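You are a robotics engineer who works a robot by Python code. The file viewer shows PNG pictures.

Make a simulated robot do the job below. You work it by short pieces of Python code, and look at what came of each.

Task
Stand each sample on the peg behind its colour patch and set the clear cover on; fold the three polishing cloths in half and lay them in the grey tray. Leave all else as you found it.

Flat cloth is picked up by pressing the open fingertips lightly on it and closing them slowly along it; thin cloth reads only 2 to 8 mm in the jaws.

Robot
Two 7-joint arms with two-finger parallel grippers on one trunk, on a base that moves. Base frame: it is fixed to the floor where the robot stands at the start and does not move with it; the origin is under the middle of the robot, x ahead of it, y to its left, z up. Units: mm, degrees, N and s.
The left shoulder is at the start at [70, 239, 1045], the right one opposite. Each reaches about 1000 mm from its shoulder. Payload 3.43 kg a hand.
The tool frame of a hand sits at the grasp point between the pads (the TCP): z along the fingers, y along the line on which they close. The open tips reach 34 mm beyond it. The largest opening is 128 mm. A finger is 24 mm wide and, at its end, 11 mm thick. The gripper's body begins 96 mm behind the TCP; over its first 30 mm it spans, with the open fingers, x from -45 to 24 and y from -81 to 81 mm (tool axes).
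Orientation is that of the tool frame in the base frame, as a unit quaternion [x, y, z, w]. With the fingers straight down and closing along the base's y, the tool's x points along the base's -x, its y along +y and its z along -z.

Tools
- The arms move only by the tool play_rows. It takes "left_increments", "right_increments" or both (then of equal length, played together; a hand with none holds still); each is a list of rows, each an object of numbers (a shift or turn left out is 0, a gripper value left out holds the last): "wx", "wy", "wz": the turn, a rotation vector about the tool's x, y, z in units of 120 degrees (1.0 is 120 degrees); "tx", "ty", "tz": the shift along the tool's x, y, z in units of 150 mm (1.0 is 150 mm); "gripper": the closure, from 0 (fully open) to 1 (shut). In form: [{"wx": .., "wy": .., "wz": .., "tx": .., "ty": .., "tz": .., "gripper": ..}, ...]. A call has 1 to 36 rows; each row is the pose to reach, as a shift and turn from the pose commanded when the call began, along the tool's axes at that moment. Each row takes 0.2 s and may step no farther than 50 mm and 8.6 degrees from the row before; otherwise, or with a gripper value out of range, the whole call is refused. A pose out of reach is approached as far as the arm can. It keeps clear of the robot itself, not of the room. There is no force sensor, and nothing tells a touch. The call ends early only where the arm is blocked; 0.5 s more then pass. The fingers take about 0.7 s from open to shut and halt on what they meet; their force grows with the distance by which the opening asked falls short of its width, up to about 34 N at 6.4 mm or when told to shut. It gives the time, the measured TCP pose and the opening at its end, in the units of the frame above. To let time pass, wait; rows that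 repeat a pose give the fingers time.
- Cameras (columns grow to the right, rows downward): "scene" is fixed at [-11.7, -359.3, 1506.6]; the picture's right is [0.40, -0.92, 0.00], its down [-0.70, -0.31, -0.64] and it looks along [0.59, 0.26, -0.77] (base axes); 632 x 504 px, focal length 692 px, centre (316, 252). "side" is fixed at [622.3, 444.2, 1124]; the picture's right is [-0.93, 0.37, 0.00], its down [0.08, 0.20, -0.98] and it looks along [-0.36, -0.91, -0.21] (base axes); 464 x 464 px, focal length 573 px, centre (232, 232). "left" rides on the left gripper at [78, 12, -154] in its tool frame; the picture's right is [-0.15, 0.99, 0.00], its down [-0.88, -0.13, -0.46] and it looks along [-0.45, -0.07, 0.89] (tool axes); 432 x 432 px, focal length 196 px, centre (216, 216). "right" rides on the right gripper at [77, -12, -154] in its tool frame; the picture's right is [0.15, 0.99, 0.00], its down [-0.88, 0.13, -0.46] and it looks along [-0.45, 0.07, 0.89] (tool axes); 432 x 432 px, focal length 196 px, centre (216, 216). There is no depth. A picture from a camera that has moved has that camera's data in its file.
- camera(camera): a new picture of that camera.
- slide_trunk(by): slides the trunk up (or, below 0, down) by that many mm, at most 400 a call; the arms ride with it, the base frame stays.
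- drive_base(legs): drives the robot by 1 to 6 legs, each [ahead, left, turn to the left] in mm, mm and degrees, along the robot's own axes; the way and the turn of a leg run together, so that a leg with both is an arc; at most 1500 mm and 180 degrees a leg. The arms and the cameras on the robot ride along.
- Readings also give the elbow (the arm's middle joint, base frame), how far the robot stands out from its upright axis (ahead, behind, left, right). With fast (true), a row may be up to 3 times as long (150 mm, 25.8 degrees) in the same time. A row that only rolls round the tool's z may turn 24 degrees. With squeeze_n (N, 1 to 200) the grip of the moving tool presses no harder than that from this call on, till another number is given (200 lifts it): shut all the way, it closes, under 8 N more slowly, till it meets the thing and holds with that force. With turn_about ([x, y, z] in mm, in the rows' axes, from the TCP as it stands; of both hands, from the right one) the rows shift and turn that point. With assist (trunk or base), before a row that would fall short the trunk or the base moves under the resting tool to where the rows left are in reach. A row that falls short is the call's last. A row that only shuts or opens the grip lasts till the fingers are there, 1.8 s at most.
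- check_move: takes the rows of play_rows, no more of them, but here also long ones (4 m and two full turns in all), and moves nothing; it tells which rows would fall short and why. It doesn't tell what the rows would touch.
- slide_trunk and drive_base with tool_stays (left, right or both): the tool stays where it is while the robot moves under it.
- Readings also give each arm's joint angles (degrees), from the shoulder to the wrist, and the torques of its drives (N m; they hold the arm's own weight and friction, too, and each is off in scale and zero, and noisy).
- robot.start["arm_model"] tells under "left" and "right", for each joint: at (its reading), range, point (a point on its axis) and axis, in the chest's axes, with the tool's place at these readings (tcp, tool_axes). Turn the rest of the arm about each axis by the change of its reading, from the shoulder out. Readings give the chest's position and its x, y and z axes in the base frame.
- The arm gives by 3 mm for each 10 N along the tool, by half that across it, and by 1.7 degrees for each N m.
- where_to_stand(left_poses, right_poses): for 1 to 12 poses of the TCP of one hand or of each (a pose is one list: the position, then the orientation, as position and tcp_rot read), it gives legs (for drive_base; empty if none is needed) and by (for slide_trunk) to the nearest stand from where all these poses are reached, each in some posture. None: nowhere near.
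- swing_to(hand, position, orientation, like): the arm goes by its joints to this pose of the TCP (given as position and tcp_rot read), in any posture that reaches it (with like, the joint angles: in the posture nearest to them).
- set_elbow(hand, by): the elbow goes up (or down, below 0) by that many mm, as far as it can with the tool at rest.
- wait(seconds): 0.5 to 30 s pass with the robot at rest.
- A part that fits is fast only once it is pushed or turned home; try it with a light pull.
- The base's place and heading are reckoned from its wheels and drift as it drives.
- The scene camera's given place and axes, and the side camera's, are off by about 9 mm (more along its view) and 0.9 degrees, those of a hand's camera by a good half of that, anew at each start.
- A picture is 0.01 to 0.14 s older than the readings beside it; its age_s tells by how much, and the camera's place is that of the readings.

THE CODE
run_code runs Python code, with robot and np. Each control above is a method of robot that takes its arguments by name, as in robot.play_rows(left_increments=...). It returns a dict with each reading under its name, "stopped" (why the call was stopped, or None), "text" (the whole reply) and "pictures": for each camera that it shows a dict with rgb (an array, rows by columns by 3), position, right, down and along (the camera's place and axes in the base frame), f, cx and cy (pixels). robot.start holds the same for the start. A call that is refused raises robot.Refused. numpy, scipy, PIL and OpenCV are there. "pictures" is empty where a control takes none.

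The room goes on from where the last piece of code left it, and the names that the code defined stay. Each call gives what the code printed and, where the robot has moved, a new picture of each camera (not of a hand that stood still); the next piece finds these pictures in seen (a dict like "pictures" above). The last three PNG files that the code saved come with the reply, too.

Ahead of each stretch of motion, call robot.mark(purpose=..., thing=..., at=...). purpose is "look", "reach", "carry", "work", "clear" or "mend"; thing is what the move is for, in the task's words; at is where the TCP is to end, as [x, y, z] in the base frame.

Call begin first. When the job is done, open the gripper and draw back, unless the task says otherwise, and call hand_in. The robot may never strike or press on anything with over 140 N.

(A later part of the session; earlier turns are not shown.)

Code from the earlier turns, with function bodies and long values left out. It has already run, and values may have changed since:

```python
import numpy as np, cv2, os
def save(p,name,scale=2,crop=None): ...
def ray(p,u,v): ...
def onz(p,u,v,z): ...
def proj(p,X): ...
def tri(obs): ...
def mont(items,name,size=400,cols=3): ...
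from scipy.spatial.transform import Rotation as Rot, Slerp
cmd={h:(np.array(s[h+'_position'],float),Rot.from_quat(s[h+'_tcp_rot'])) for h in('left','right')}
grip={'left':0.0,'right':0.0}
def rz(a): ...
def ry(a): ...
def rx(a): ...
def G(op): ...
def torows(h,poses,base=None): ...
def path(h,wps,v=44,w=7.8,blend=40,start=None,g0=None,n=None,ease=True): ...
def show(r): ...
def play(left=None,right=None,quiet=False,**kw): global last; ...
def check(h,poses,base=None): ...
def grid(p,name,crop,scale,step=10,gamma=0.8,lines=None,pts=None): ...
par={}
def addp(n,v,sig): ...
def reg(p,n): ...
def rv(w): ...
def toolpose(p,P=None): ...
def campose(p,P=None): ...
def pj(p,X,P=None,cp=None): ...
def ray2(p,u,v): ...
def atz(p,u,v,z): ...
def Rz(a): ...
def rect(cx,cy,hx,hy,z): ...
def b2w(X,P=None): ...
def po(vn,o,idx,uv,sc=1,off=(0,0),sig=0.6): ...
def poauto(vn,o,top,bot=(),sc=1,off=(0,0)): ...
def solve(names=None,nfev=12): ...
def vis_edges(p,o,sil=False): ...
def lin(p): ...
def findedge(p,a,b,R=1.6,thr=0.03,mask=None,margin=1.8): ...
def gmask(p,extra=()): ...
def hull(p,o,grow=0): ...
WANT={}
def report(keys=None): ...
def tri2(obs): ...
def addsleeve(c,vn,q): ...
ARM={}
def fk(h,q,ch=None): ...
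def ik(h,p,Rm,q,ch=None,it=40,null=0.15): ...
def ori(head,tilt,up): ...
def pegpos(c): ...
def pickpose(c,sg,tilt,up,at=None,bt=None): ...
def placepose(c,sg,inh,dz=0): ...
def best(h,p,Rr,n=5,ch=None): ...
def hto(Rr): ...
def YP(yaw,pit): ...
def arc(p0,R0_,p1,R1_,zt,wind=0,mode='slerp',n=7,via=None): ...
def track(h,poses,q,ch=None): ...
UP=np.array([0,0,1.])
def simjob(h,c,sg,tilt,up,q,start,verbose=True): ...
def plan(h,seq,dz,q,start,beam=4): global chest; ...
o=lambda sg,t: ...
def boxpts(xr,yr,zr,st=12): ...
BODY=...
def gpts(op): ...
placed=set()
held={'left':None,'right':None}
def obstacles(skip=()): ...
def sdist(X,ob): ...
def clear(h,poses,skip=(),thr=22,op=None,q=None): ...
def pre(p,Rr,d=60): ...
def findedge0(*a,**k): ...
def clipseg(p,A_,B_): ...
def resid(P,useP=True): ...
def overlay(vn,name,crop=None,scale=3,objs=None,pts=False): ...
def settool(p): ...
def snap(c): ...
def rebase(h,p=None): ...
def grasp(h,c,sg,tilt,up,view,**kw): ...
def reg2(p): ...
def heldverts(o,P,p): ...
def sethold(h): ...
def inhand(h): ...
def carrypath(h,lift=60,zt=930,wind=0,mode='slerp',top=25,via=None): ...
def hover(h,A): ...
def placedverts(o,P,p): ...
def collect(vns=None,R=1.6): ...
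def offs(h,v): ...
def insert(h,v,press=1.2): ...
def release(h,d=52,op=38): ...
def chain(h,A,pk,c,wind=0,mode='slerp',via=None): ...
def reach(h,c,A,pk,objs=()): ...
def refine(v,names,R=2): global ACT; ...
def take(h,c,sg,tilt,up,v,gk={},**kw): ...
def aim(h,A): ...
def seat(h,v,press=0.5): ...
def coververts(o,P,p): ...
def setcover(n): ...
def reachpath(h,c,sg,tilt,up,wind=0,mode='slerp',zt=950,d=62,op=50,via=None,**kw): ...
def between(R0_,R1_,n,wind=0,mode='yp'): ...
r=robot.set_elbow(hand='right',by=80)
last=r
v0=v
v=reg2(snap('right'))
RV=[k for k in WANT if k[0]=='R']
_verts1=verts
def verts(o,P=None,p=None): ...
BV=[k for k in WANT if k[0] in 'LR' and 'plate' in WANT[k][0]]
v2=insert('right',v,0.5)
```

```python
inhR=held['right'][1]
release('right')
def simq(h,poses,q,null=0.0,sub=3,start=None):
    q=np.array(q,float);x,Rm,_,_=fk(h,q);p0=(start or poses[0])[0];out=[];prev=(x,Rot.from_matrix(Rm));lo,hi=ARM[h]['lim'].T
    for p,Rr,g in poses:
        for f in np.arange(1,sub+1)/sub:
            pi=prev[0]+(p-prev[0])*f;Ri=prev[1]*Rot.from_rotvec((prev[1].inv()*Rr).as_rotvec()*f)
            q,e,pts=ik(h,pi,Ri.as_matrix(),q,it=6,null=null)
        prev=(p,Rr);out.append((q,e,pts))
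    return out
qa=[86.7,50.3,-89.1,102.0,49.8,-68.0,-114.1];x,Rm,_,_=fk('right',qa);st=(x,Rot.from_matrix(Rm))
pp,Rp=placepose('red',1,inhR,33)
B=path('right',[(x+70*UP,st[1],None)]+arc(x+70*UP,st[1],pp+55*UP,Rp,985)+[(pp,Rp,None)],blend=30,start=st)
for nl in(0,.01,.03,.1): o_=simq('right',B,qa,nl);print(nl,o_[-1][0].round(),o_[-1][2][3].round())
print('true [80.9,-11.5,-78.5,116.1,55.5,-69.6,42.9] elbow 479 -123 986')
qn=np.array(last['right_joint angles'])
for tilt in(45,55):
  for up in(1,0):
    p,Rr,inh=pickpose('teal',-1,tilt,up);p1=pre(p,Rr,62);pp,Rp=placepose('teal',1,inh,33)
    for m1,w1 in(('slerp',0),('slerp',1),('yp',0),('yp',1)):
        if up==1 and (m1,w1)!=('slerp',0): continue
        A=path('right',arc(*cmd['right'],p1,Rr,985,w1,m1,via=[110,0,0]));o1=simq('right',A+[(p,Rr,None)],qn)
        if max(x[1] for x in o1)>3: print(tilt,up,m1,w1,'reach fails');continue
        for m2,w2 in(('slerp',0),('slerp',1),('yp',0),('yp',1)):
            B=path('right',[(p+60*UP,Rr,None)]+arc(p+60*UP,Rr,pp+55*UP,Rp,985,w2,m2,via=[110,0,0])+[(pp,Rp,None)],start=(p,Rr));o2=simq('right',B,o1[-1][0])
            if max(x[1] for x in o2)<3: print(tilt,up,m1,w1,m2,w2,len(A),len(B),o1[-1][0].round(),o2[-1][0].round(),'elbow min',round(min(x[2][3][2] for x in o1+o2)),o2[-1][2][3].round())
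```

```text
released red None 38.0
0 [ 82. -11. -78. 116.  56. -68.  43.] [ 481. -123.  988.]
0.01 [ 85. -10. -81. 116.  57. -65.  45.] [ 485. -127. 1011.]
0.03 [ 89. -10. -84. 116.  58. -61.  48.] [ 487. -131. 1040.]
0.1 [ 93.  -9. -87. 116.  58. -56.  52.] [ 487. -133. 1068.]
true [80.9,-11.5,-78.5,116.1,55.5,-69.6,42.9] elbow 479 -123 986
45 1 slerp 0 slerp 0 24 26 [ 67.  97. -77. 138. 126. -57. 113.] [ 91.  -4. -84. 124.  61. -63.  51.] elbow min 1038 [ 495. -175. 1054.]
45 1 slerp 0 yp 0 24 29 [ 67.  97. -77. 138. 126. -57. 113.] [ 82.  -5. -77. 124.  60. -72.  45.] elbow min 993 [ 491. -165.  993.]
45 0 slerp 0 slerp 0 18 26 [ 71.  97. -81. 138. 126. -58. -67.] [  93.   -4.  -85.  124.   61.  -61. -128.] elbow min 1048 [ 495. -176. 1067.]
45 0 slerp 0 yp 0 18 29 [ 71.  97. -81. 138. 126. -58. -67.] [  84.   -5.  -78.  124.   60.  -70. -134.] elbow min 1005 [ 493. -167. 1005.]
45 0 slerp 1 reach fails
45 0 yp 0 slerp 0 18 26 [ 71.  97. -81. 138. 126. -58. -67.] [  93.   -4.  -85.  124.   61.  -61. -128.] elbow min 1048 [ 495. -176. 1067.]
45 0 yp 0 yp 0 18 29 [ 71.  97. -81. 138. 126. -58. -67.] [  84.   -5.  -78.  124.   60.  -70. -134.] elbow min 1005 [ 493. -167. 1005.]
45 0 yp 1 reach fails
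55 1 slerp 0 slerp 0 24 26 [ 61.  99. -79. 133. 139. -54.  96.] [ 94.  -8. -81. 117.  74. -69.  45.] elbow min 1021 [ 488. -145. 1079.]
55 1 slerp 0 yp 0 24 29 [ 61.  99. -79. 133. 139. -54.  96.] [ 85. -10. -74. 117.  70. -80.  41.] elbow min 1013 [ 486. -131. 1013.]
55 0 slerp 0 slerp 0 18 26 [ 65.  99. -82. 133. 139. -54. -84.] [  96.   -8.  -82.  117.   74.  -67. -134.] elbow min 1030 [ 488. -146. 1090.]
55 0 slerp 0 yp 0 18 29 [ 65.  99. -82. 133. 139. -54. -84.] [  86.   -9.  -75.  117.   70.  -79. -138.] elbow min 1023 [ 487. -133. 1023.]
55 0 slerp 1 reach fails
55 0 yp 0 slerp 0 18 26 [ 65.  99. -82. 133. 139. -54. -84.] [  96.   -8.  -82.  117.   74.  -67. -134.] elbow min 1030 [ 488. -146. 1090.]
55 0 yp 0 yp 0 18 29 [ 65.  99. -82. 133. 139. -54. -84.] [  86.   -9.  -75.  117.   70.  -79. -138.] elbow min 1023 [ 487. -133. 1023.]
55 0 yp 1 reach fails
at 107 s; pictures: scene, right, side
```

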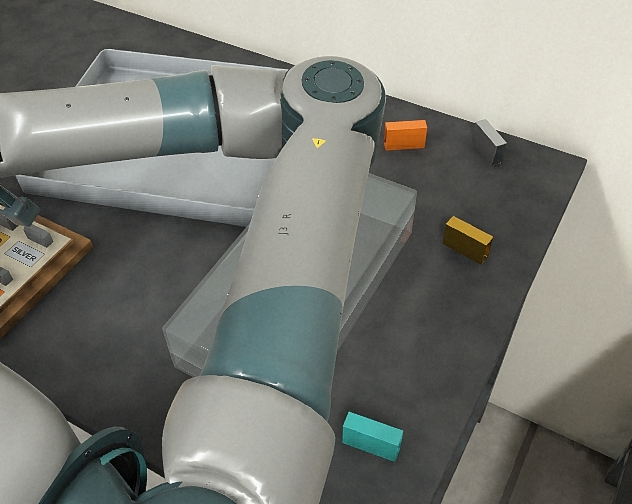

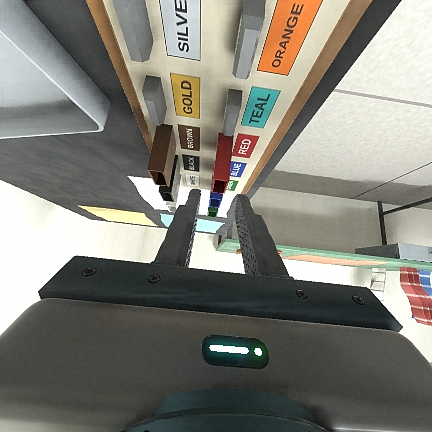

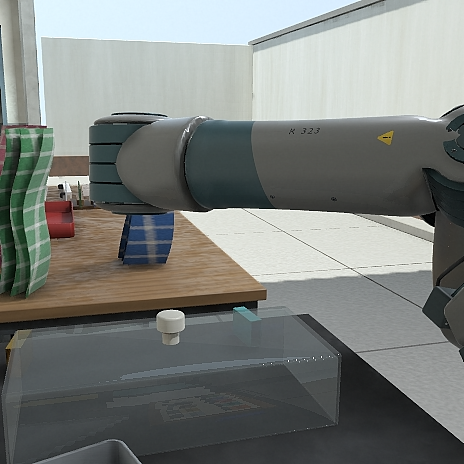

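```python
def clear(h,poses,skip=(),thr=22,op=None,q=None):
    O=obstacles(skip);res={};q=np.array(last[h+'_joint angles']) if q is None else q
    sim=simq(h,poses,q)
    for k,(p,Rr,g) in enumerate(poses):
        Rm=Rr.as_matrix();o_=op or (18 if held[h] else 128*(1-(grip[h] if g is None else g)))
        parts={'fing':gpts(o_)@Rm.T+p,'body':BODY@Rm.T+p}
        if held[h]: inh=held[h][1];parts['held']=(boxpts((-30,30),(-9,9),(-20,20),9)@inh[1].T+inh[0])@Rm.T+p
        pts=sim[k][2];parts['arm']=np.r_[np.linspace(pts[1],pts[3],12),np.linspace(pts[3],pts[5],12)]
        for n,ob in O.items():
            for pn,X in parts.items():
                d=sdist(X,ob)-(72 if pn=='arm' else 0)
                if d<res.get((pn,n),(thr,))[0]: res[pn,n]=(round(d),k)
    print('clearances',len(poses),'rows',{a+'/'+b:v for (a,b),v in sorted(res.items(),key=lambda x:x[1])},'end q',sim[-1][0].round(),'elbow',sim[-1][2][3].round(),'ik err',round(max(x[1] for x in sim),1))
    return res
VIA=[110,0,0]
A,pk=reachpath('right','teal',-1,50,0,zt=990,via=VIA)
assert chain('right',A,pk,'teal',via=VIA)
v=reach('right','teal',A,pk,[])
refine(v,['s:teal']);overlay(v['id'],'a.png',(140,110,290,260),6,objs=['s:teal','cv:1'])
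```

```text
clearances 21 rows {'fing/table': (6, 20), 'fing/s:teal': (16, 20)} end q [ 68.  98. -81. 135. 132. -56. -75.] elbow [  45. -663. 1060.] ik err 0.0
every row is in reach
t 112.0 stopped None
left [469.9, 788.6, 1021.8] err [-0.1 -1.4  1.8] 0.3 open 38.0 q [-32.7, 125.2, -1.5, 40.5, -38.0, 97.0, -148.7] elb [231.0, 590.0, 1231.0]
right [315.8, -332.6, 889.5] err [-1.7 -0.6 -3.1] 0.2 open 50.0 q [72.9, 101.5, -75.6, 133.4, 138.3, -64.8, -73.1] elb [20.0, -666.0, 1065.0]
s:teal [ 315.1 -274.8  -87.4] change [-0.   0.   0.2]
v [ 0.13 -1.01 -1.31 -0.06 -0.01 -0.03] edges 57
at 112 s; pictures: scene, right, side, a.png
```

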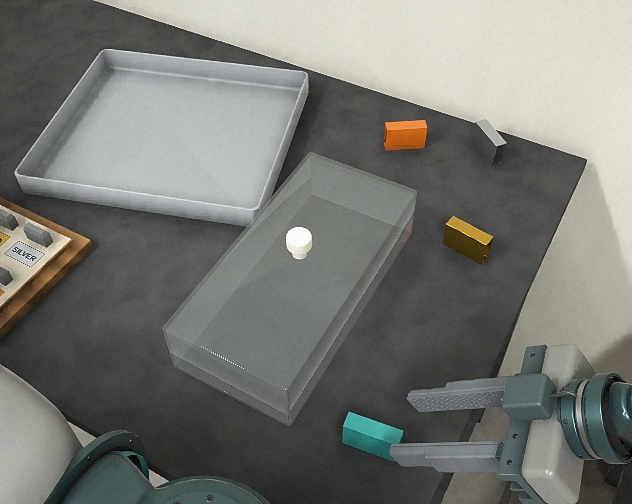

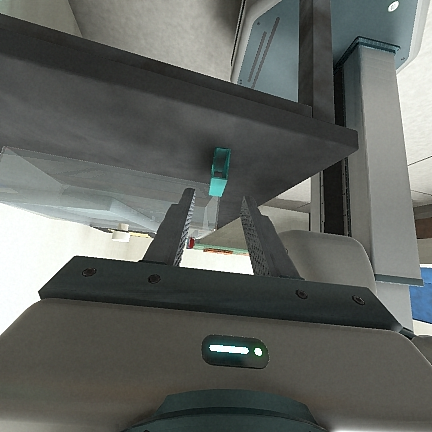

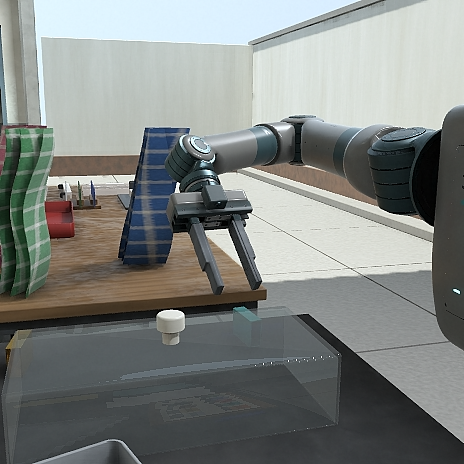

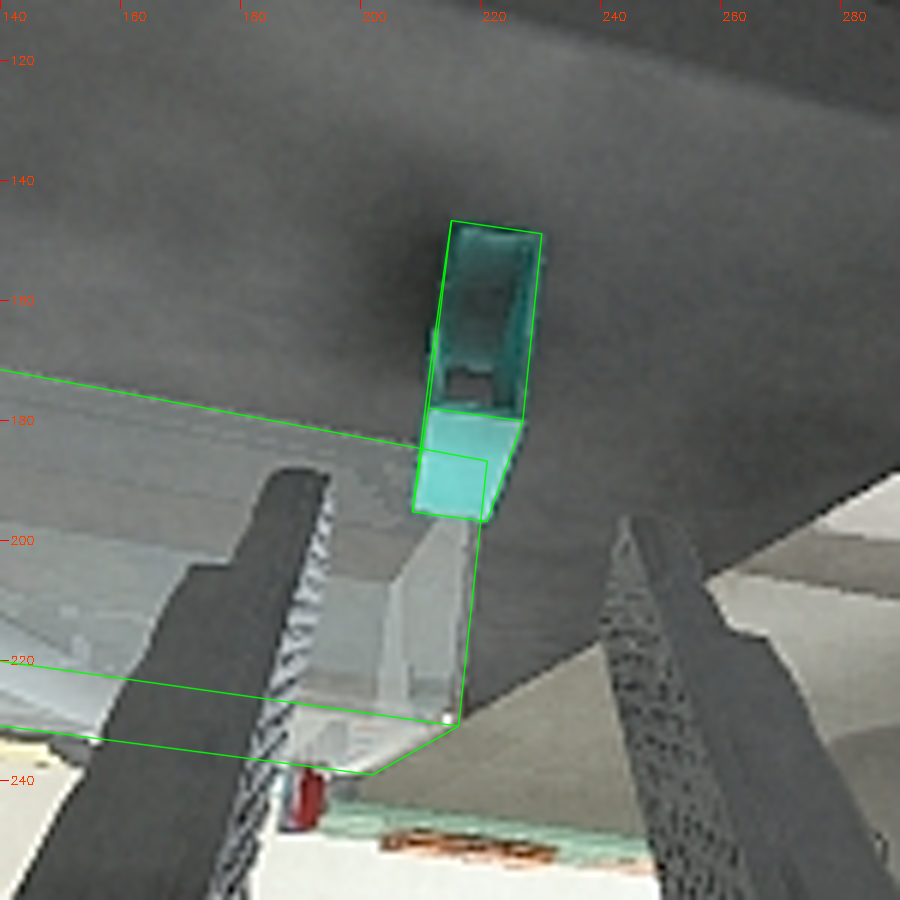

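```python
v=take('right','teal',-1,50,0,v,gk=dict(bt=-4),lift=65,zt=995,top=55,via=VIA)
```

```text
t 115.5 stopped None
left [469.9, 788.7, 1021.8] err [-0.1 -1.3  1.8] 0.3 open 38.0 q [-32.7, 125.2, -1.5, 40.5, -38.0, 97.0, -148.7] elb [231.0, 590.0, 1231.0]
right [316.7, -304.8, 837.9] err [ 0.3 -0.  -0.9] 0.3 open 17.2 q [67.9, 98.1, -80.6, 136.0, 131.9, -55.3, -74.1] elb [45.0, -668.0, 1057.0]
in hand [-6.2  0.4 34.2] planned [-6.3 -0.  35.3]
clearances 27 rows {'held/peg:teal': (11, 26), 'held/s:red': (22, 26)} end q [  94.   -6.  -83.  120.   68.  -64. -132.] elbow [ 490. -162. 1075.] ik err 0.0
every row is in reach
t 122.2 stopped None
left [470.3, 789.8, 1021.4] err [ 0.3 -0.2  1.4] 0.3 open 38.0 q [-31.9, 125.3, -1.8, 41.2, -38.1, 96.9, -148.4] elb [228.0, 589.0, 1233.0]
right [331.9, 276.7, 916.8] err [ 0.8 -0.9  0.4] 0.2 open 17.0 q [95.0, -5.8, -83.6, 121.2, 67.7, -64.2, -130.6] elb [491.0, -164.0, 1081.0]
v [-0.45 -0.65 -0.22  0.03  0.03  0.  ] edges 258
bottom rel peg (board axes) [ 1.  -0.9 33.4] lean [ 0.09 -0.  ] yaw -0.19
at 122 s; pictures: scene, right, side, a.png
```

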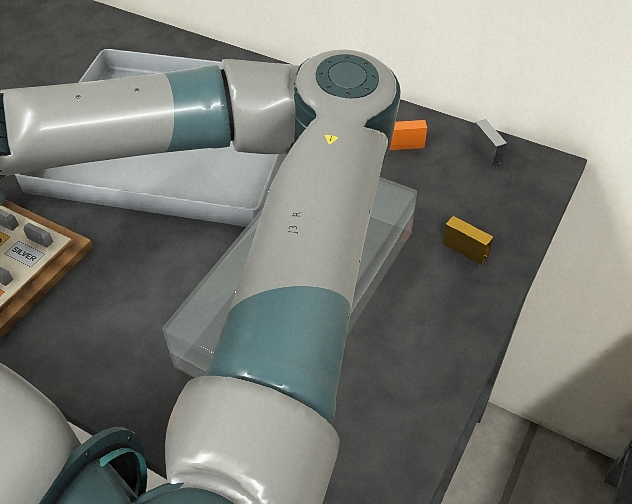

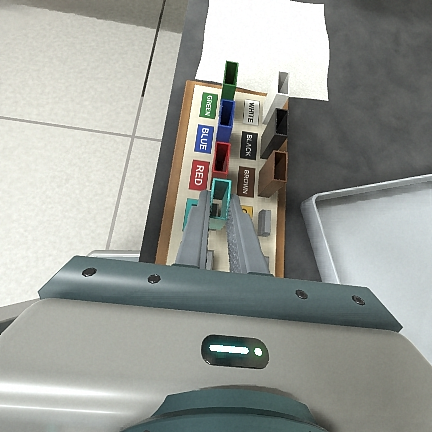

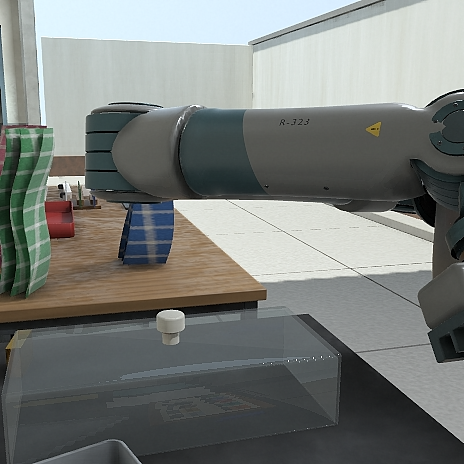

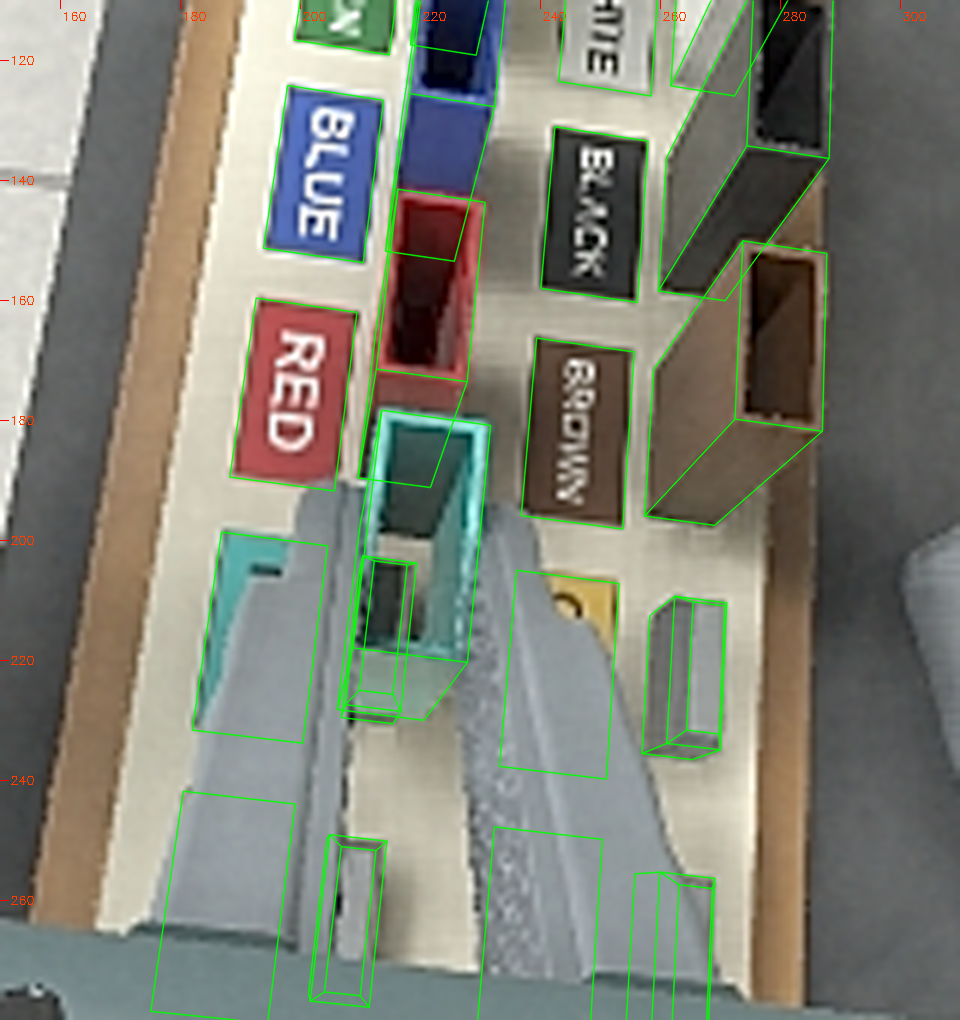

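```python
seat('right',v)
def options(h,c,opts,q,start,vias=([0,0,0],[110,0,0]),zt=990):
    out=[];lo,hi=ARM[h]['lim'].T
    for sg,tilt,up in opts:
        p,Rr,inh=pickpose(c,sg,tilt,up);p1=pre(p,Rr,62);pp,Rp=placepose(c,1,inh,33)
        for m1,w1 in(('slerp',0),('slerp',1),('yp',0),('yp',1)):
            A=path(h,arc(*start,p1,Rr,zt,w1,m1,via=vias[0]),start=start)
            if len(A)>34: continue
            o1=simq(h,A+[(p,Rr,None)],q,sub=1)
            if max(x[1] for x in o1)>3: continue
            for m2,w2 in(('slerp',0),('slerp',1),('yp',0),('yp',1)):
                B=path(h,[(p+60*UP,Rr,None)]+arc(p+60*UP,Rr,pp+55*UP,Rp,zt,w2,m2,via=vias[0])+[(pp,Rp,None)],start=(p,Rr))
                if len(B)>36: continue
                o2=simq(h,B,o1[-1][0],sub=1)
                if max(x[1] for x in o2)<3:
                    Q=np.array([x[0] for x in o1+o2]);out.append(dict(n=len(A)+len(B),o=(c,sg,tilt,up,m1,w1,m2,w2),mar=round(np.minimum(Q-lo,hi-Q).min()),ez=round(min(x[2][3][2] for x in o1+o2)),q=o2[-1][0],e=o2[-1][2][3].round(),end=(pp+20*UP,Rp)))
    return sorted(out,key=lambda d:d['n'])
def dp(h,seq):
    st=[(0,np.array(last[h+'_joint angles']),cmd[h],[])]
    for c,opts in seq:
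        nx=[]
        for cost,q,e,hist in st:
            for d in options(h,c,opts,q,e):
                nx.append((cost+d['n']+max(0,1020-d['ez'])*.3+max(0,8-d['mar']),d['q'],d['end'],hist+[d]))
        nx.sort(key=lambda x:x[0]);st=[];ks=set()
        for x in nx:
            k=x[3][-1]['o'][3]
            if k not in ks: ks.add(k);st.append(x)
    for x in st[:2]:
        print('cost',x[0])
        for d in x[3]: print('  ',d['o'],d['n'],'margin',d['mar'],'elbow min',d['ez'],d['q'].round(),d['e'])
dp('right',[('gold',o(1,45)),('silver',o(1,45)),('orange',o(1,45))])
dp('right',[('gold',o(1,45)),('orange',o(1,45)),('silver',o(1,45))])
```

```text
t 123.8 stopped None
left [470.1, 789.6, 1021.7] err [ 0.1 -0.4  1.7] 0.3 open 38.0 q [-31.9, 125.3, -1.8, 41.2, -38.1, 96.9, -148.4] elb [228.0, 589.0, 1233.0]
right [331.3, 277.3, 885.0] err [-0.2 -1.   1.8] 0.2 open 17.0 q [92.1, -5.8, -87.0, 121.7, 63.2, -63.1, -129.7] elb [493.0, -163.0, 1058.0]
dtorque [-1.84 -0.29 -2.27  0.4   0.2  -0.48 -0.06]
bottom rel peg (board axes) [ 0.3 -0.2  1.4] lean [0.04 0.13] yaw -0.1
released teal None 38.0
cost 184.6
   ('gold', 1, 45, 0, 'yp', 1, 'slerp', 1) 56 margin 18 elbow min 1024 [  98.    2.  -90.  117.   69.  -49. -139.] [ 495. -217. 1100.]
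   ('orange', 1, 45, 1, 'slerp', 0, 'slerp', 0) 38 margin 3 elbow min 978 [ 80.   1. -74. 133.  61. -76.  46.] [ 494. -215.  978.]
   ('silver', 1, 45, 0, 'slerp', 0, 'slerp', 1) 49 margin 10 elbow min 940 [  87.    9.  -80.  125.   68.  -61. -143.] [ 498. -271. 1027.]
cost 202.1
   ('gold', 1, 45, 0, 'yp', 1, 'slerp', 1) 56 margin 18 elbow min 1024 [  98.    2.  -90.  117.   69.  -49. -139.] [ 495. -217. 1100.]
   ('orange', 1, 45, 1, 'slerp', 0, 'slerp', 0) 38 margin 3 elbow min 978 [ 80.   1. -74. 133.  61. -76.  46.] [ 494. -215.  978.]
   ('silver', 1, 45, 1, 'yp', 1, 'slerp', 1) 63 margin 3 elbow min 945 [ 88.   9. -81. 125.  68. -60.  37.] [ 498. -272. 1033.]
at 125 s; pictures: scene, right, side, b.png
```

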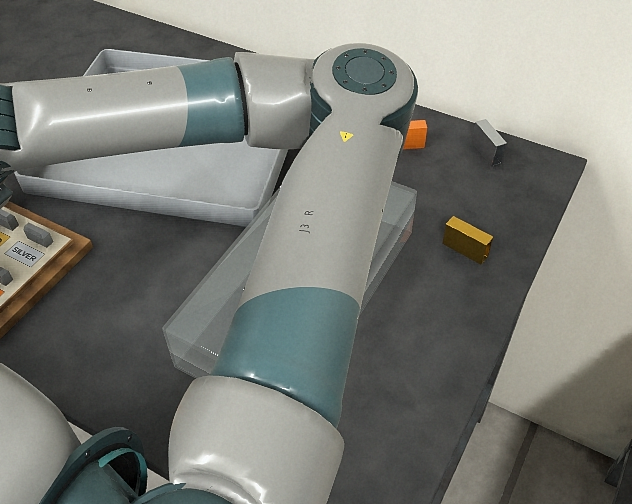

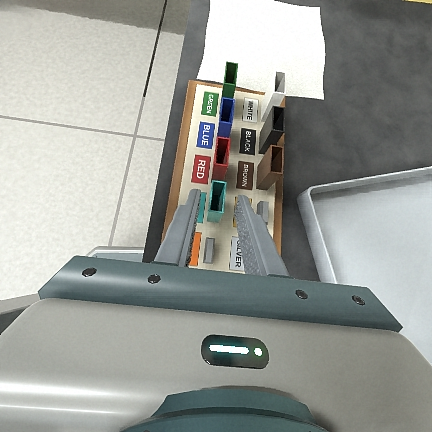

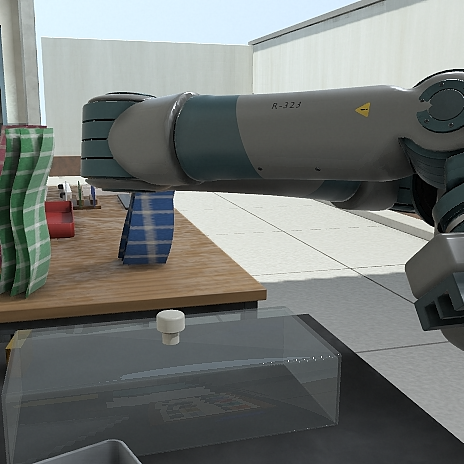

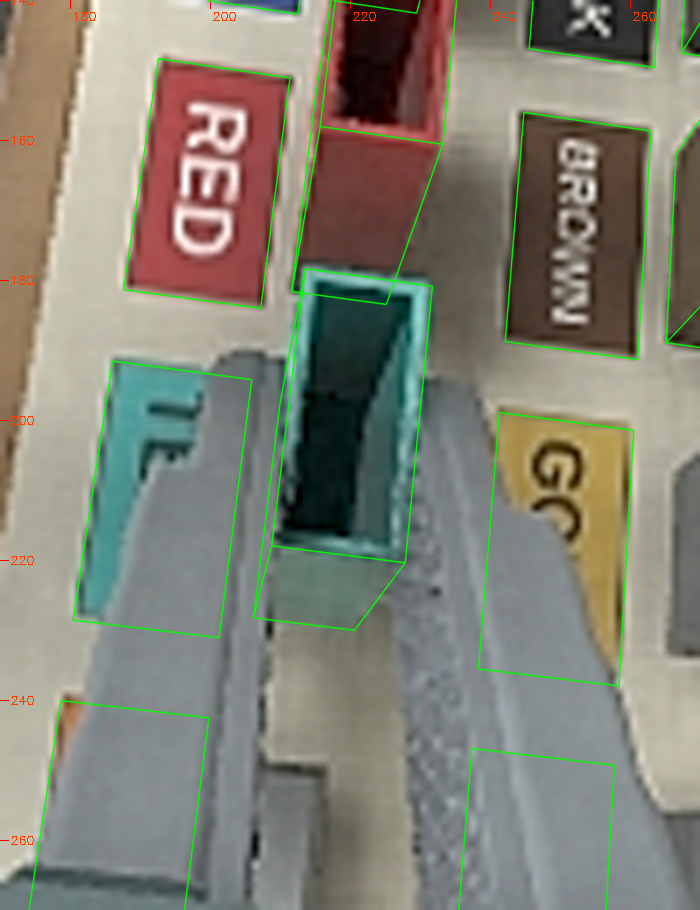

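```python
dp('right',[('orange',o(1,45)+o(1,35)),('gold',o(1,45)),('silver',o(1,45)+o(1,35))])
dp('right',[('gold',o(1,45)),('orange',o(1,35)+o(1,40)),('silver',o(1,45)+o(1,35))])
dp('right',[('gold',o(1,45)),('silver',o(1,45)+o(1,35)),('orange',o(1,35)+o(1,40))])
```

```text
cost 228.0
   ('orange', 1, 35, 1, 'yp', 0, 'slerp', 0) 38 margin 4 elbow min 907 [ 70.   4. -73. 138.  50. -74.  43.] [ 478. -238.  907.]
   ('gold', 1, 45, 1, 'yp', 1, 'slerp', 1) 57 margin 0 elbow min 937 [ 82.  -0. -76. 117.  66. -68.  32.] [ 495. -203.  988.]
   ('silver', 1, 35, 0, 'yp', 0, 'slerp', 1) 49 margin 12 elbow min 976 [  93.   14.  -92.  130.   53.  -43. -131.] [ 493. -306. 1063.]
cost 247.70000000000002
   ('orange', 1, 35, 1, 'yp', 0, 'slerp', 0) 38 margin 4 elbow min 907 [ 70.   4. -73. 138.  50. -74.  43.] [ 478. -238.  907.]
   ('gold', 1, 45, 1, 'yp', 1, 'slerp', 1) 57 margin 0 elbow min 937 [ 82.  -0. -76. 117.  66. -68.  32.] [ 495. -203.  988.]
   ('silver', 1, 35, 1, 'yp', 1, 'slerp', 1) 62 margin 4 elbow min 967 [ 91.  14. -90. 130.  54. -45.  47.] [ 494. -306. 1048.]
cost 166.5
   ('gold', 1, 45, 0, 'yp', 1, 'slerp', 1) 56 margin 18 elbow min 1024 [  98.    2.  -90.  117.   69.  -49. -139.] [ 495. -217. 1100.]
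   ('orange', 1, 40, 1, 'yp', 0, 'yp', 0) 38 margin 4 elbow min 986 [ 82.   4. -78. 136.  55. -69.  49.] [ 496. -237.  986.]
   ('silver', 1, 35, 0, 'slerp', 0, 'slerp', 1) 49 margin 8 elbow min 989 [  96.   14.  -95.  130.   51.  -40. -127.] [ 492. -304. 1087.]
cost 186.5
   ('gold', 1, 45, 0, 'yp', 1, 'slerp', 1) 56 margin 18 elbow min 1024 [  98.    2.  -90.  117.   69.  -49. -139.] [ 495. -217. 1100.]
   ('orange', 1, 40, 1, 'yp', 0, 'yp', 0) 38 margin 4 elbow min 986 [ 82.   4. -78. 136.  55. -69.  49.] [ 496. -237.  986.]
   ('silver', 1, 35, 1, 'yp', 1, 'slerp', 1) 63 margin 5 elbow min 979 [ 94.  14. -93. 130.  53. -42.  50.] [ 493. -306. 1068.]
cost 152.0
   ('gold', 1, 45, 0, 'yp', 1, 'slerp', 1) 56 margin 18 elbow min 1024 [  98.    2.  -90.  117.   69.  -49. -139.] [ 495. -217. 1100.]
   ('silver', 1, 35, 0, 'yp', 1, 'slerp', 0) 55 margin 12 elbow min 1069 [ 135.   -4. -133.  130.  148.   26.  159.] [ 387. -178. 1326.]
   ('orange', 1, 35, 0, 'slerp', 0, 'slerp', 0) 33 margin 0 elbow min 1191 [ 146.  -15. -133.  138.  150.   40.  168.] [ 318.  -96. 1364.]
at 125 s; pictures: none, as the robot has not moved
```

```python
A,pk=reachpath('right','gold',1,45,0,wind=1,mode='yp',zt=990)
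assert chain('right',A,pk,'gold',wind=1)
v=reach('right','gold',A,pk,['s:silver','s:orange'])
refine(v,['s:gold']);overlay(v['id'],'a.png',(110,110,320,260),5,objs=['s:gold','s:orange','s:silver','cv:1'])
```

```text
clearances 31 rows {'fing/table': (7, 30), 'fing/s:gold': (16, 30)} end q [ 85.  67. -88.  97. 124. -58. -57.] elbow [ 265. -618. 1026.] ik err 0.0
right hand would fall short: row 14, 18, 19, 20, 21, 22 (row 14: joint 6, 7 at its end (1 is at the shoulder); short by 32.0 mm and 222.0 degrees; another posture of the arm reaches the last pose; with assist the robot looks for a place from which the rows are in reach)
Traceback (most recent call last):
  File "code54", line 3, in <module>
    assert chain('right',A,pk,'gold',wind=1)
           ~~~~~^^^^^^^^^^^^^^^^^^^^^^^^^^^^
AssertionError
at 125 s; pictures: scene, side
```

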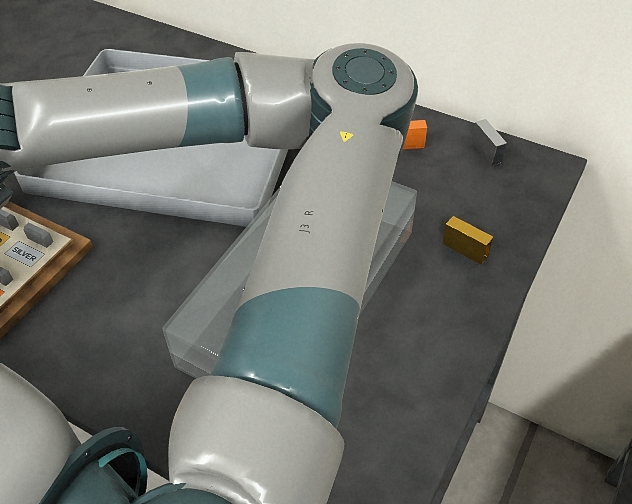

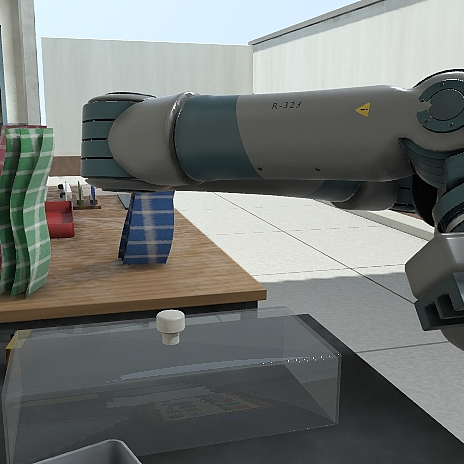

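```python
def torows(h,poses,base=None):
    p0,r0=base or cmd[h]; rows=[];wp=np.zeros(3)
    for p,r,g in poses:
        t=r0.inv().apply(np.asarray(p,float)-p0)/150; w=(r0.inv()*r).as_rotvec(degrees=True);a=np.linalg.norm(w)
        if a>1e-6: w=min((w,w*(a-360)/a),key=lambda x:np.linalg.norm(x-wp))
        wp=w;w=w/120
        d=dict(tx=float(t[0]),ty=float(t[1]),tz=float(t[2]),wx=float(w[0]),wy=float(w[1]),wz=float(w[2]))
        if g is not None: d['gripper']=float(g)
        rows.append(d)
    return rows
check('right',A)
ok=chain('right',A,pk,'gold',wind=1)
if ok:
    v=reach('right','gold',A,pk,['s:silver','s:orange'])
    refine(v,['s:gold']);overlay(v['id'],'a.png',(110,110,320,260),5,objs=['s:gold','s:orange','s:silver','cv:1'])
```

```text
every row is in reach
every row is in reach
t 131.5 stopped None
left [470.1, 789.0, 1021.6] err [ 0.1 -1.   1.6] 0.3 open 38.0 q [-32.5, 125.3, -1.6, 40.4, -38.0, 97.2, -148.8] elb [230.0, 590.0, 1230.0]
right [610.7, -341.7, 895.3] err [ 0.9 -0.5 -0.6] 0.3 open 50.0 q [89.6, 69.3, -85.7, 96.5, 126.0, -64.9, -55.0] elb [252.0, -629.0, 1041.0]
s:gold [ 623.4 -290.2   75.2] change [-0.   0.   0.1]
v [ 0.54 -0.38 -0.89 -0.1  -0.01  0.1 ] edges 118
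at 131 s; pictures: scene, right, side, a.png
```

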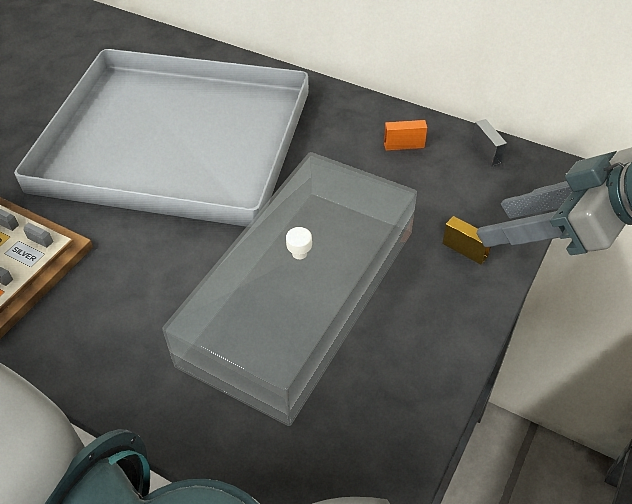

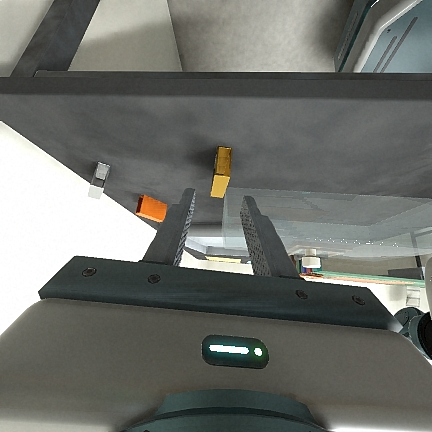

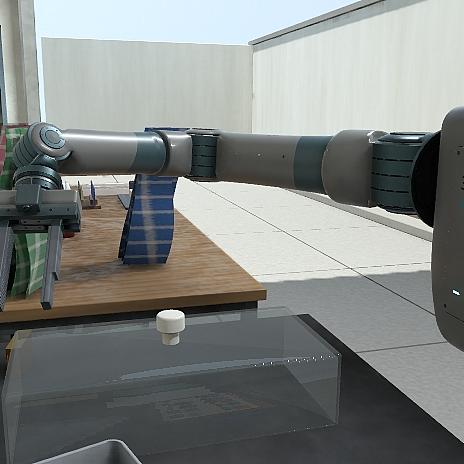

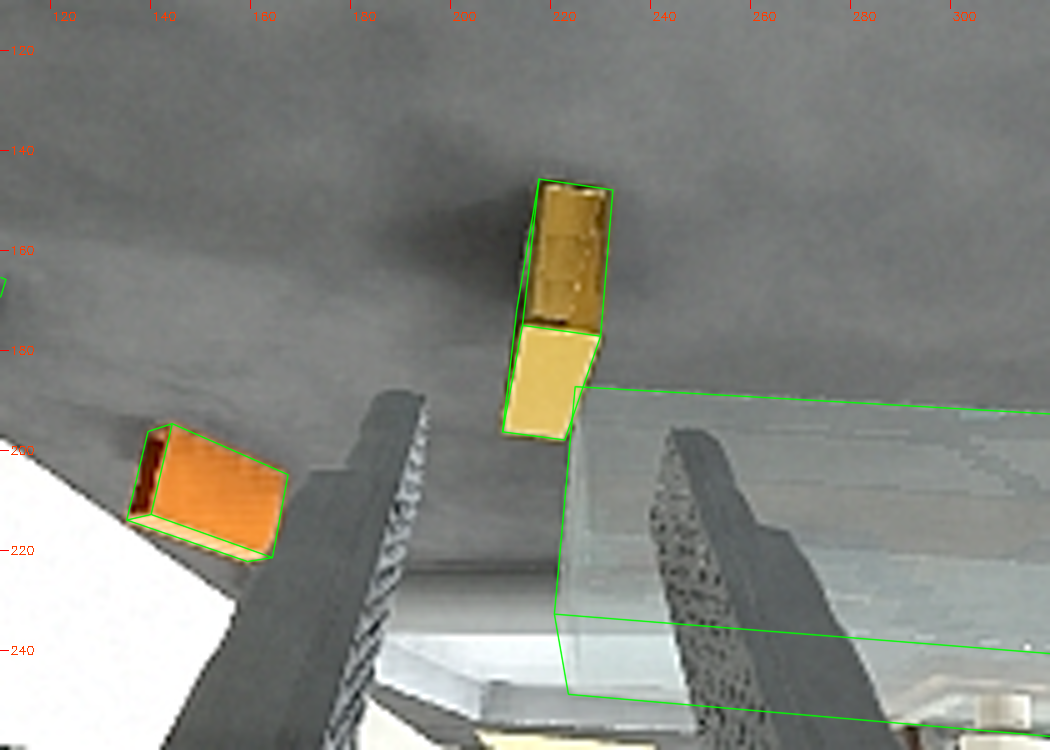

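```python
v=take('right','gold',1,45,0,v,gk=dict(bt=-4.5),lift=90,zt=995,top=55,wind=1)
```

```text
t 134.9 stopped None
left [470.0, 788.9, 1021.6] err [ 0.  -1.1  1.6] 0.3 open 38.0 q [-32.4, 125.4, -2.1, 40.6, -37.6, 97.0, -148.9] elb [230.0, 589.0, 1231.0]
right [615.2, -318.6, 840.1] err [-0.2 -0.7  0.1] 0.4 open 17.2 q [85.4, 67.6, -88.6, 98.2, 123.7, -57.5, -56.5] elb [263.0, -623.0, 1025.0]
in hand [-6.8 -0.  34.4] planned [-6.7 -0.  34.4]
clearances 29 rows {'held/peg:gold': (11, 28), 'held/s:brown': (22, 28)} end q [  98.    2.  -91.  116.   69.  -48. -138.] elbow [ 494. -217. 1103.] ik err 0.0
every row is in reach
t 141.4 stopped None
left [470.2, 789.8, 1021.5] err [ 0.2 -0.2  1.5] 0.3 open 38.0 q [-31.8, 125.5, -2.3, 41.2, -37.7, 96.9, -148.6] elb [228.0, 589.0, 1233.0]
right [404.6, 269.0, 916.4] err [2.7 0.7 1.1] 0.4 open 17.0 q [98.5, 1.7, -90.4, 116.6, 68.8, -48.7, -137.6] elb [495.0, -220.0, 1103.0]
v [ 0.12 -1.14  0.54 -0.04  0.06  0.02] edges 224
bottom rel peg (board axes) [ 3.1  0.6 34.8] lean [-0.17  0.12] yaw -0.3
at 141 s; pictures: scene, right, side, a.png
```

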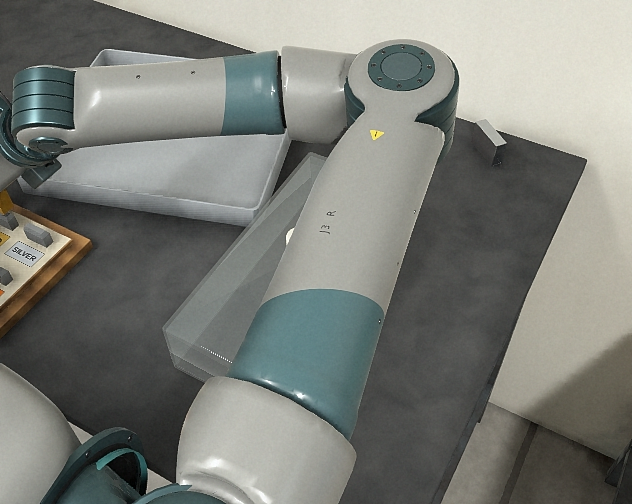

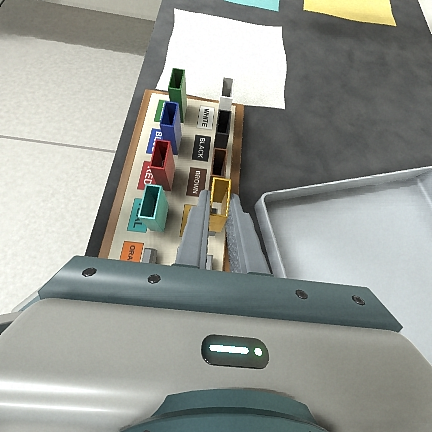

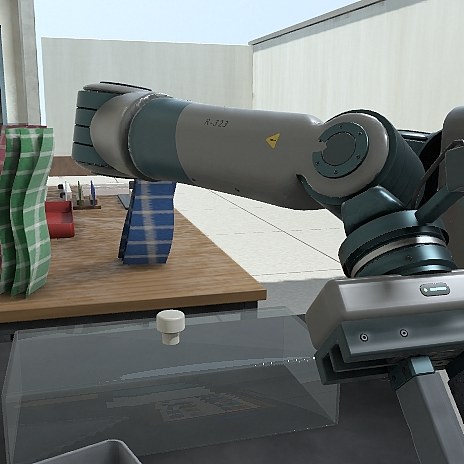

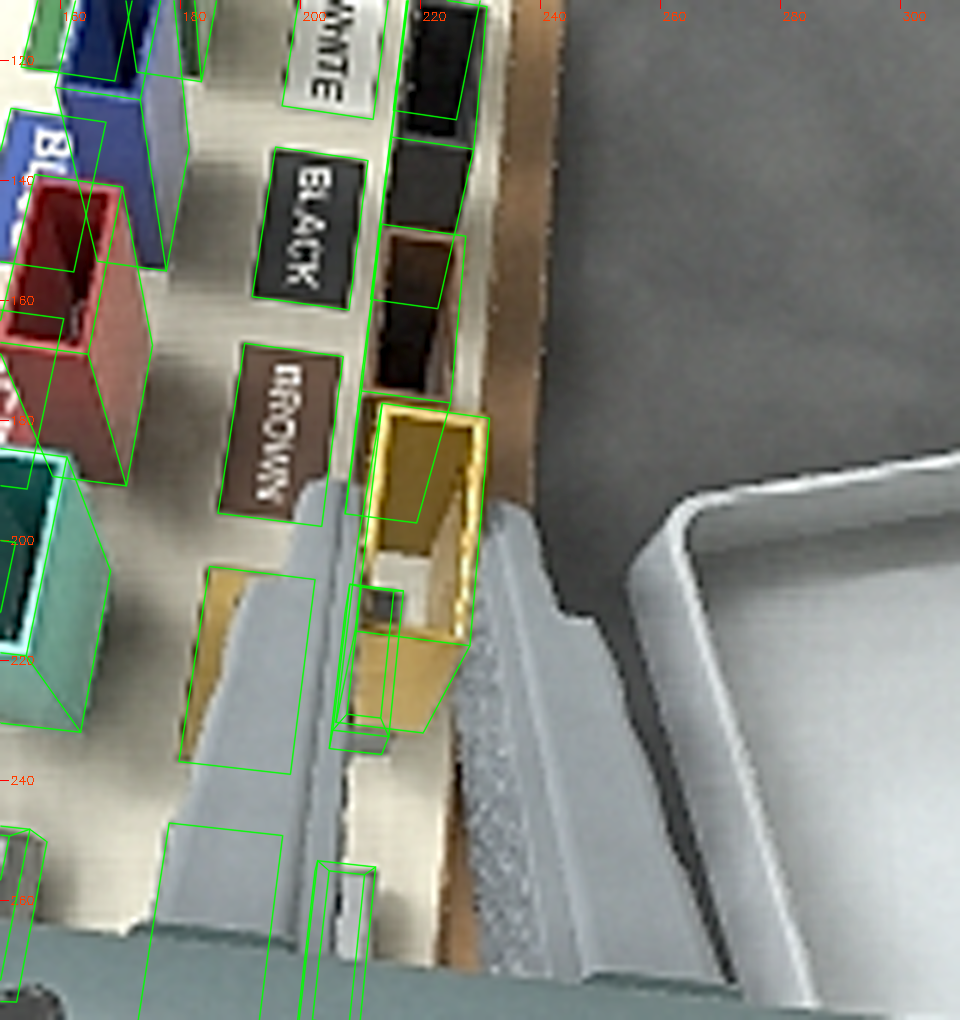

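```python
seat('right',v)
q=np.array(last['right_joint angles'])
for c,opts in(('orange',o(1,45)+o(1,40)+o(1,35)+o(1,30)),('silver',o(1,45)+o(1,35))):
  for via in([0,0,0],[70,0,0]):
    for d in options('right',c,opts,q,cmd['right'],vias=(via,))[:7]: print(via,d['o'],d['n'],'margin',d['mar'],'elbow min',d['ez'],d['q'].round(),d['e'])
```

```text
t 143.3 stopped None
left [470.3, 789.5, 1021.5] err [ 0.3 -0.5  1.5] 0.3 open 38.0 q [-32.0, 125.5, -2.3, 41.1, -37.7, 96.9, -148.6] elb [229.0, 589.0, 1233.0]
right [402.0, 268.3, 883.7] err [ 0.2 -1.2  2.4] 0.3 open 17.0 q [95.5, 1.4, -93.0, 117.3, 63.7, -48.2, -136.3] elb [497.0, -218.0, 1079.0]
dtorque [-2.66 -2.58 -3.04  1.51  0.8  -0.68  0.13]
bottom rel peg (board axes) [ 0.7 -0.2  2.3] lean [0.15 0.11] yaw 0.08
released gold None 38.0
[0, 0, 0] ('orange', 1, 45, 1, 'slerp', 0, 'slerp', 0) 38 margin 3 elbow min 987 [ 82.   2. -75. 133.  61. -74.  47.] [ 496. -217.  987.]
[0, 0, 0] ('orange', 1, 45, 1, 'slerp', 0, 'yp', 0) 38 margin 1 elbow min 996 [ 83.   2. -76. 133.  62. -73.  47.] [ 497. -219.  996.]
[0, 0, 0] ('orange', 1, 45, 1, 'yp', 0, 'slerp', 0) 38 margin 3 elbow min 987 [ 82.   2. -75. 133.  61. -74.  47.] [ 496. -217.  987.]
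[0, 0, 0] ('orange', 1, 45, 1, 'yp', 0, 'yp', 0) 38 margin 1 elbow min 996 [ 83.   2. -76. 133.  62. -73.  47.] [ 497. -219.  996.]
[0, 0, 0] ('orange', 1, 40, 1, 'slerp', 0, 'slerp', 0) 38 margin 7 elbow min 982 [ 81.   4. -78. 136.  55. -69.  49.] [ 496. -236.  982.]
[0, 0, 0] ('orange', 1, 40, 1, 'slerp', 0, 'yp', 0) 38 margin 4 elbow min 992 [ 83.   5. -79. 136.  55. -68.  50.] [ 497. -238.  992.]
[0, 0, 0] ('orange', 1, 40, 1, 'yp', 0, 'slerp', 0) 38 margin 7 elbow min 986 [ 82.   4. -78. 136.  55. -69.  49.] [ 496. -237.  986.]
[70, 0, 0] ('orange', 1, 35, 1, 'slerp', 0, 'slerp', 0) 38 margin 6 elbow min 970 [ 80.   7. -80. 138.  49. -65.  51.] [ 493. -252.  970.]
[70, 0, 0] ('orange', 1, 35, 1, 'yp', 0, 'slerp', 0) 38 margin 6 elbow min 974 [ 80.   7. -81. 138.  49. -64.  51.] [ 494. -253.  974.]
[70, 0, 0] ('orange', 1, 30, 1, 'slerp', 0, 'slerp', 0) 38 margin 4 elbow min 953 [ 78.   9. -82. 140.  42. -61.  52.] [ 489. -268.  953.]
[70, 0, 0] ('orange', 1, 30, 1, 'yp', 0, 'slerp', 0) 38 margin 4 elbow min 958 [ 78.   9. -83. 140.  41. -61.  53.] [ 490. -269.  958.]
[70, 0, 0] ('orange', 1, 45, 1, 'slerp', 0, 'slerp', 0) 39 margin 6 elbow min 980 [ 81.   1. -74. 133.  61. -75.  46.] [ 495. -215.  980.]
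[70, 0, 0] ('orange', 1, 45, 1, 'slerp', 0, 'yp', 0) 39 margin 3 elbow min 986 [ 82.   2. -75. 133.  61. -74.  46.] [ 496. -217.  986.]
[70, 0, 0] ('orange', 1, 45, 1, 'yp', 0, 'slerp', 0) 39 margin 6 elbow min 980 [ 81.   1. -74. 133.  61. -75.  46.] [ 495. -215.  980.]
[0, 0, 0] ('silver', 1, 35, 0, 'yp', 1, 'slerp', 0) 55 margin 11 elbow min 1074 [ 133.   -3. -131.  130.  153.   25.  153.] [ 396. -190. 1317.]
[0, 0, 0] ('silver', 1, 45, 0, 'yp', 1, 'slerp', 0) 56 margin 2 elbow min 1059 [ 141.   -7. -131.  125.  145.   13.  169.] [ 352. -155. 1356.]
[0, 0, 0] ('silver', 1, 35, 0, 'yp', 1, 'yp', 0) 56 margin 10 elbow min 1074 [ 133.   -2. -131.  130.  154.   24.  152.] [ 398. -192. 1316.]
[0, 0, 0] ('silver', 1, 45, 0, 'yp', 1, 'yp', 0) 57 margin 10 elbow min 1059 [ 140.   -6. -130.  125.  152.   12.  161.] [ 359. -163. 1351.]
[0, 0, 0] ('silver', 1, 45, 0, 'slerp', 1, 'slerp', 1) 59 margin 18 elbow min 986 [  96.   10.  -88.  125.   68.  -51. -139.] [ 495. -276. 1087.]
[0, 0, 0] ('silver', 1, 35, 0, 'slerp', 1, 'slerp', 1) 59 margin 12 elbow min 999 [  99.   13.  -98.  130.   49.  -37. -123.] [ 490. -302. 1105.]
[0, 0, 0] ('silver', 1, 45, 0, 'slerp', 1, 'yp', 1) 62 margin 11 elbow min 986 [  84.    8.  -77.  125.   68.  -65. -145.] [ 497. -266. 1005.]
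[70, 0, 0] ('silver', 1, 35, 0, 'yp', 1, 'slerp', 0) 55 margin 8 elbow min 1074 [ 132.   -2. -130.  130.  156.   24.  149.] [ 401. -196. 1312.]
[70, 0, 0] ('silver', 1, 45, 0, 'yp', 1, 'slerp', 0) 56 margin 10 elbow min 1058 [ 140.   -6. -130.  125.  153.   12.  161.] [ 359. -163. 1351.]
[70, 0, 0] ('silver', 1, 35, 0, 'yp', 1, 'yp', 0) 56 margin 12 elbow min 1074 [ 133.   -3. -131.  130.  152.   25.  154.] [ 395. -188. 1319.]
[70, 0, 0] ('silver', 1, 45, 0, 'yp', 1, 'yp', 0) 57 margin 10 elbow min 1058 [ 140.   -6. -130.  125.  152.   12.  162.] [ 358. -162. 1351.]
[70, 0, 0] ('silver', 1, 45, 0, 'slerp', 1, 'slerp', 1) 59 margin 19 elbow min 1009 [  96.   10.  -89.  125.   68.  -51. -138.] [ 495. -276. 1090.]
[70, 0, 0] ('silver', 1, 35, 0, 'slerp', 1, 'slerp', 1) 59 margin 14 elbow min 1016 [  98.   13.  -97.  130.   50.  -38. -125.] [ 490. -303. 1099.]
[70, 0, 0] ('silver', 1, 45, 0, 'slerp', 1, 'yp', 1) 62 margin 14 elbow min 1009 [  89.    9.  -82.  125.   68.  -59. -143.] [ 498. -272. 1039.]
at 145 s; pictures: scene, right, side, b.png
```

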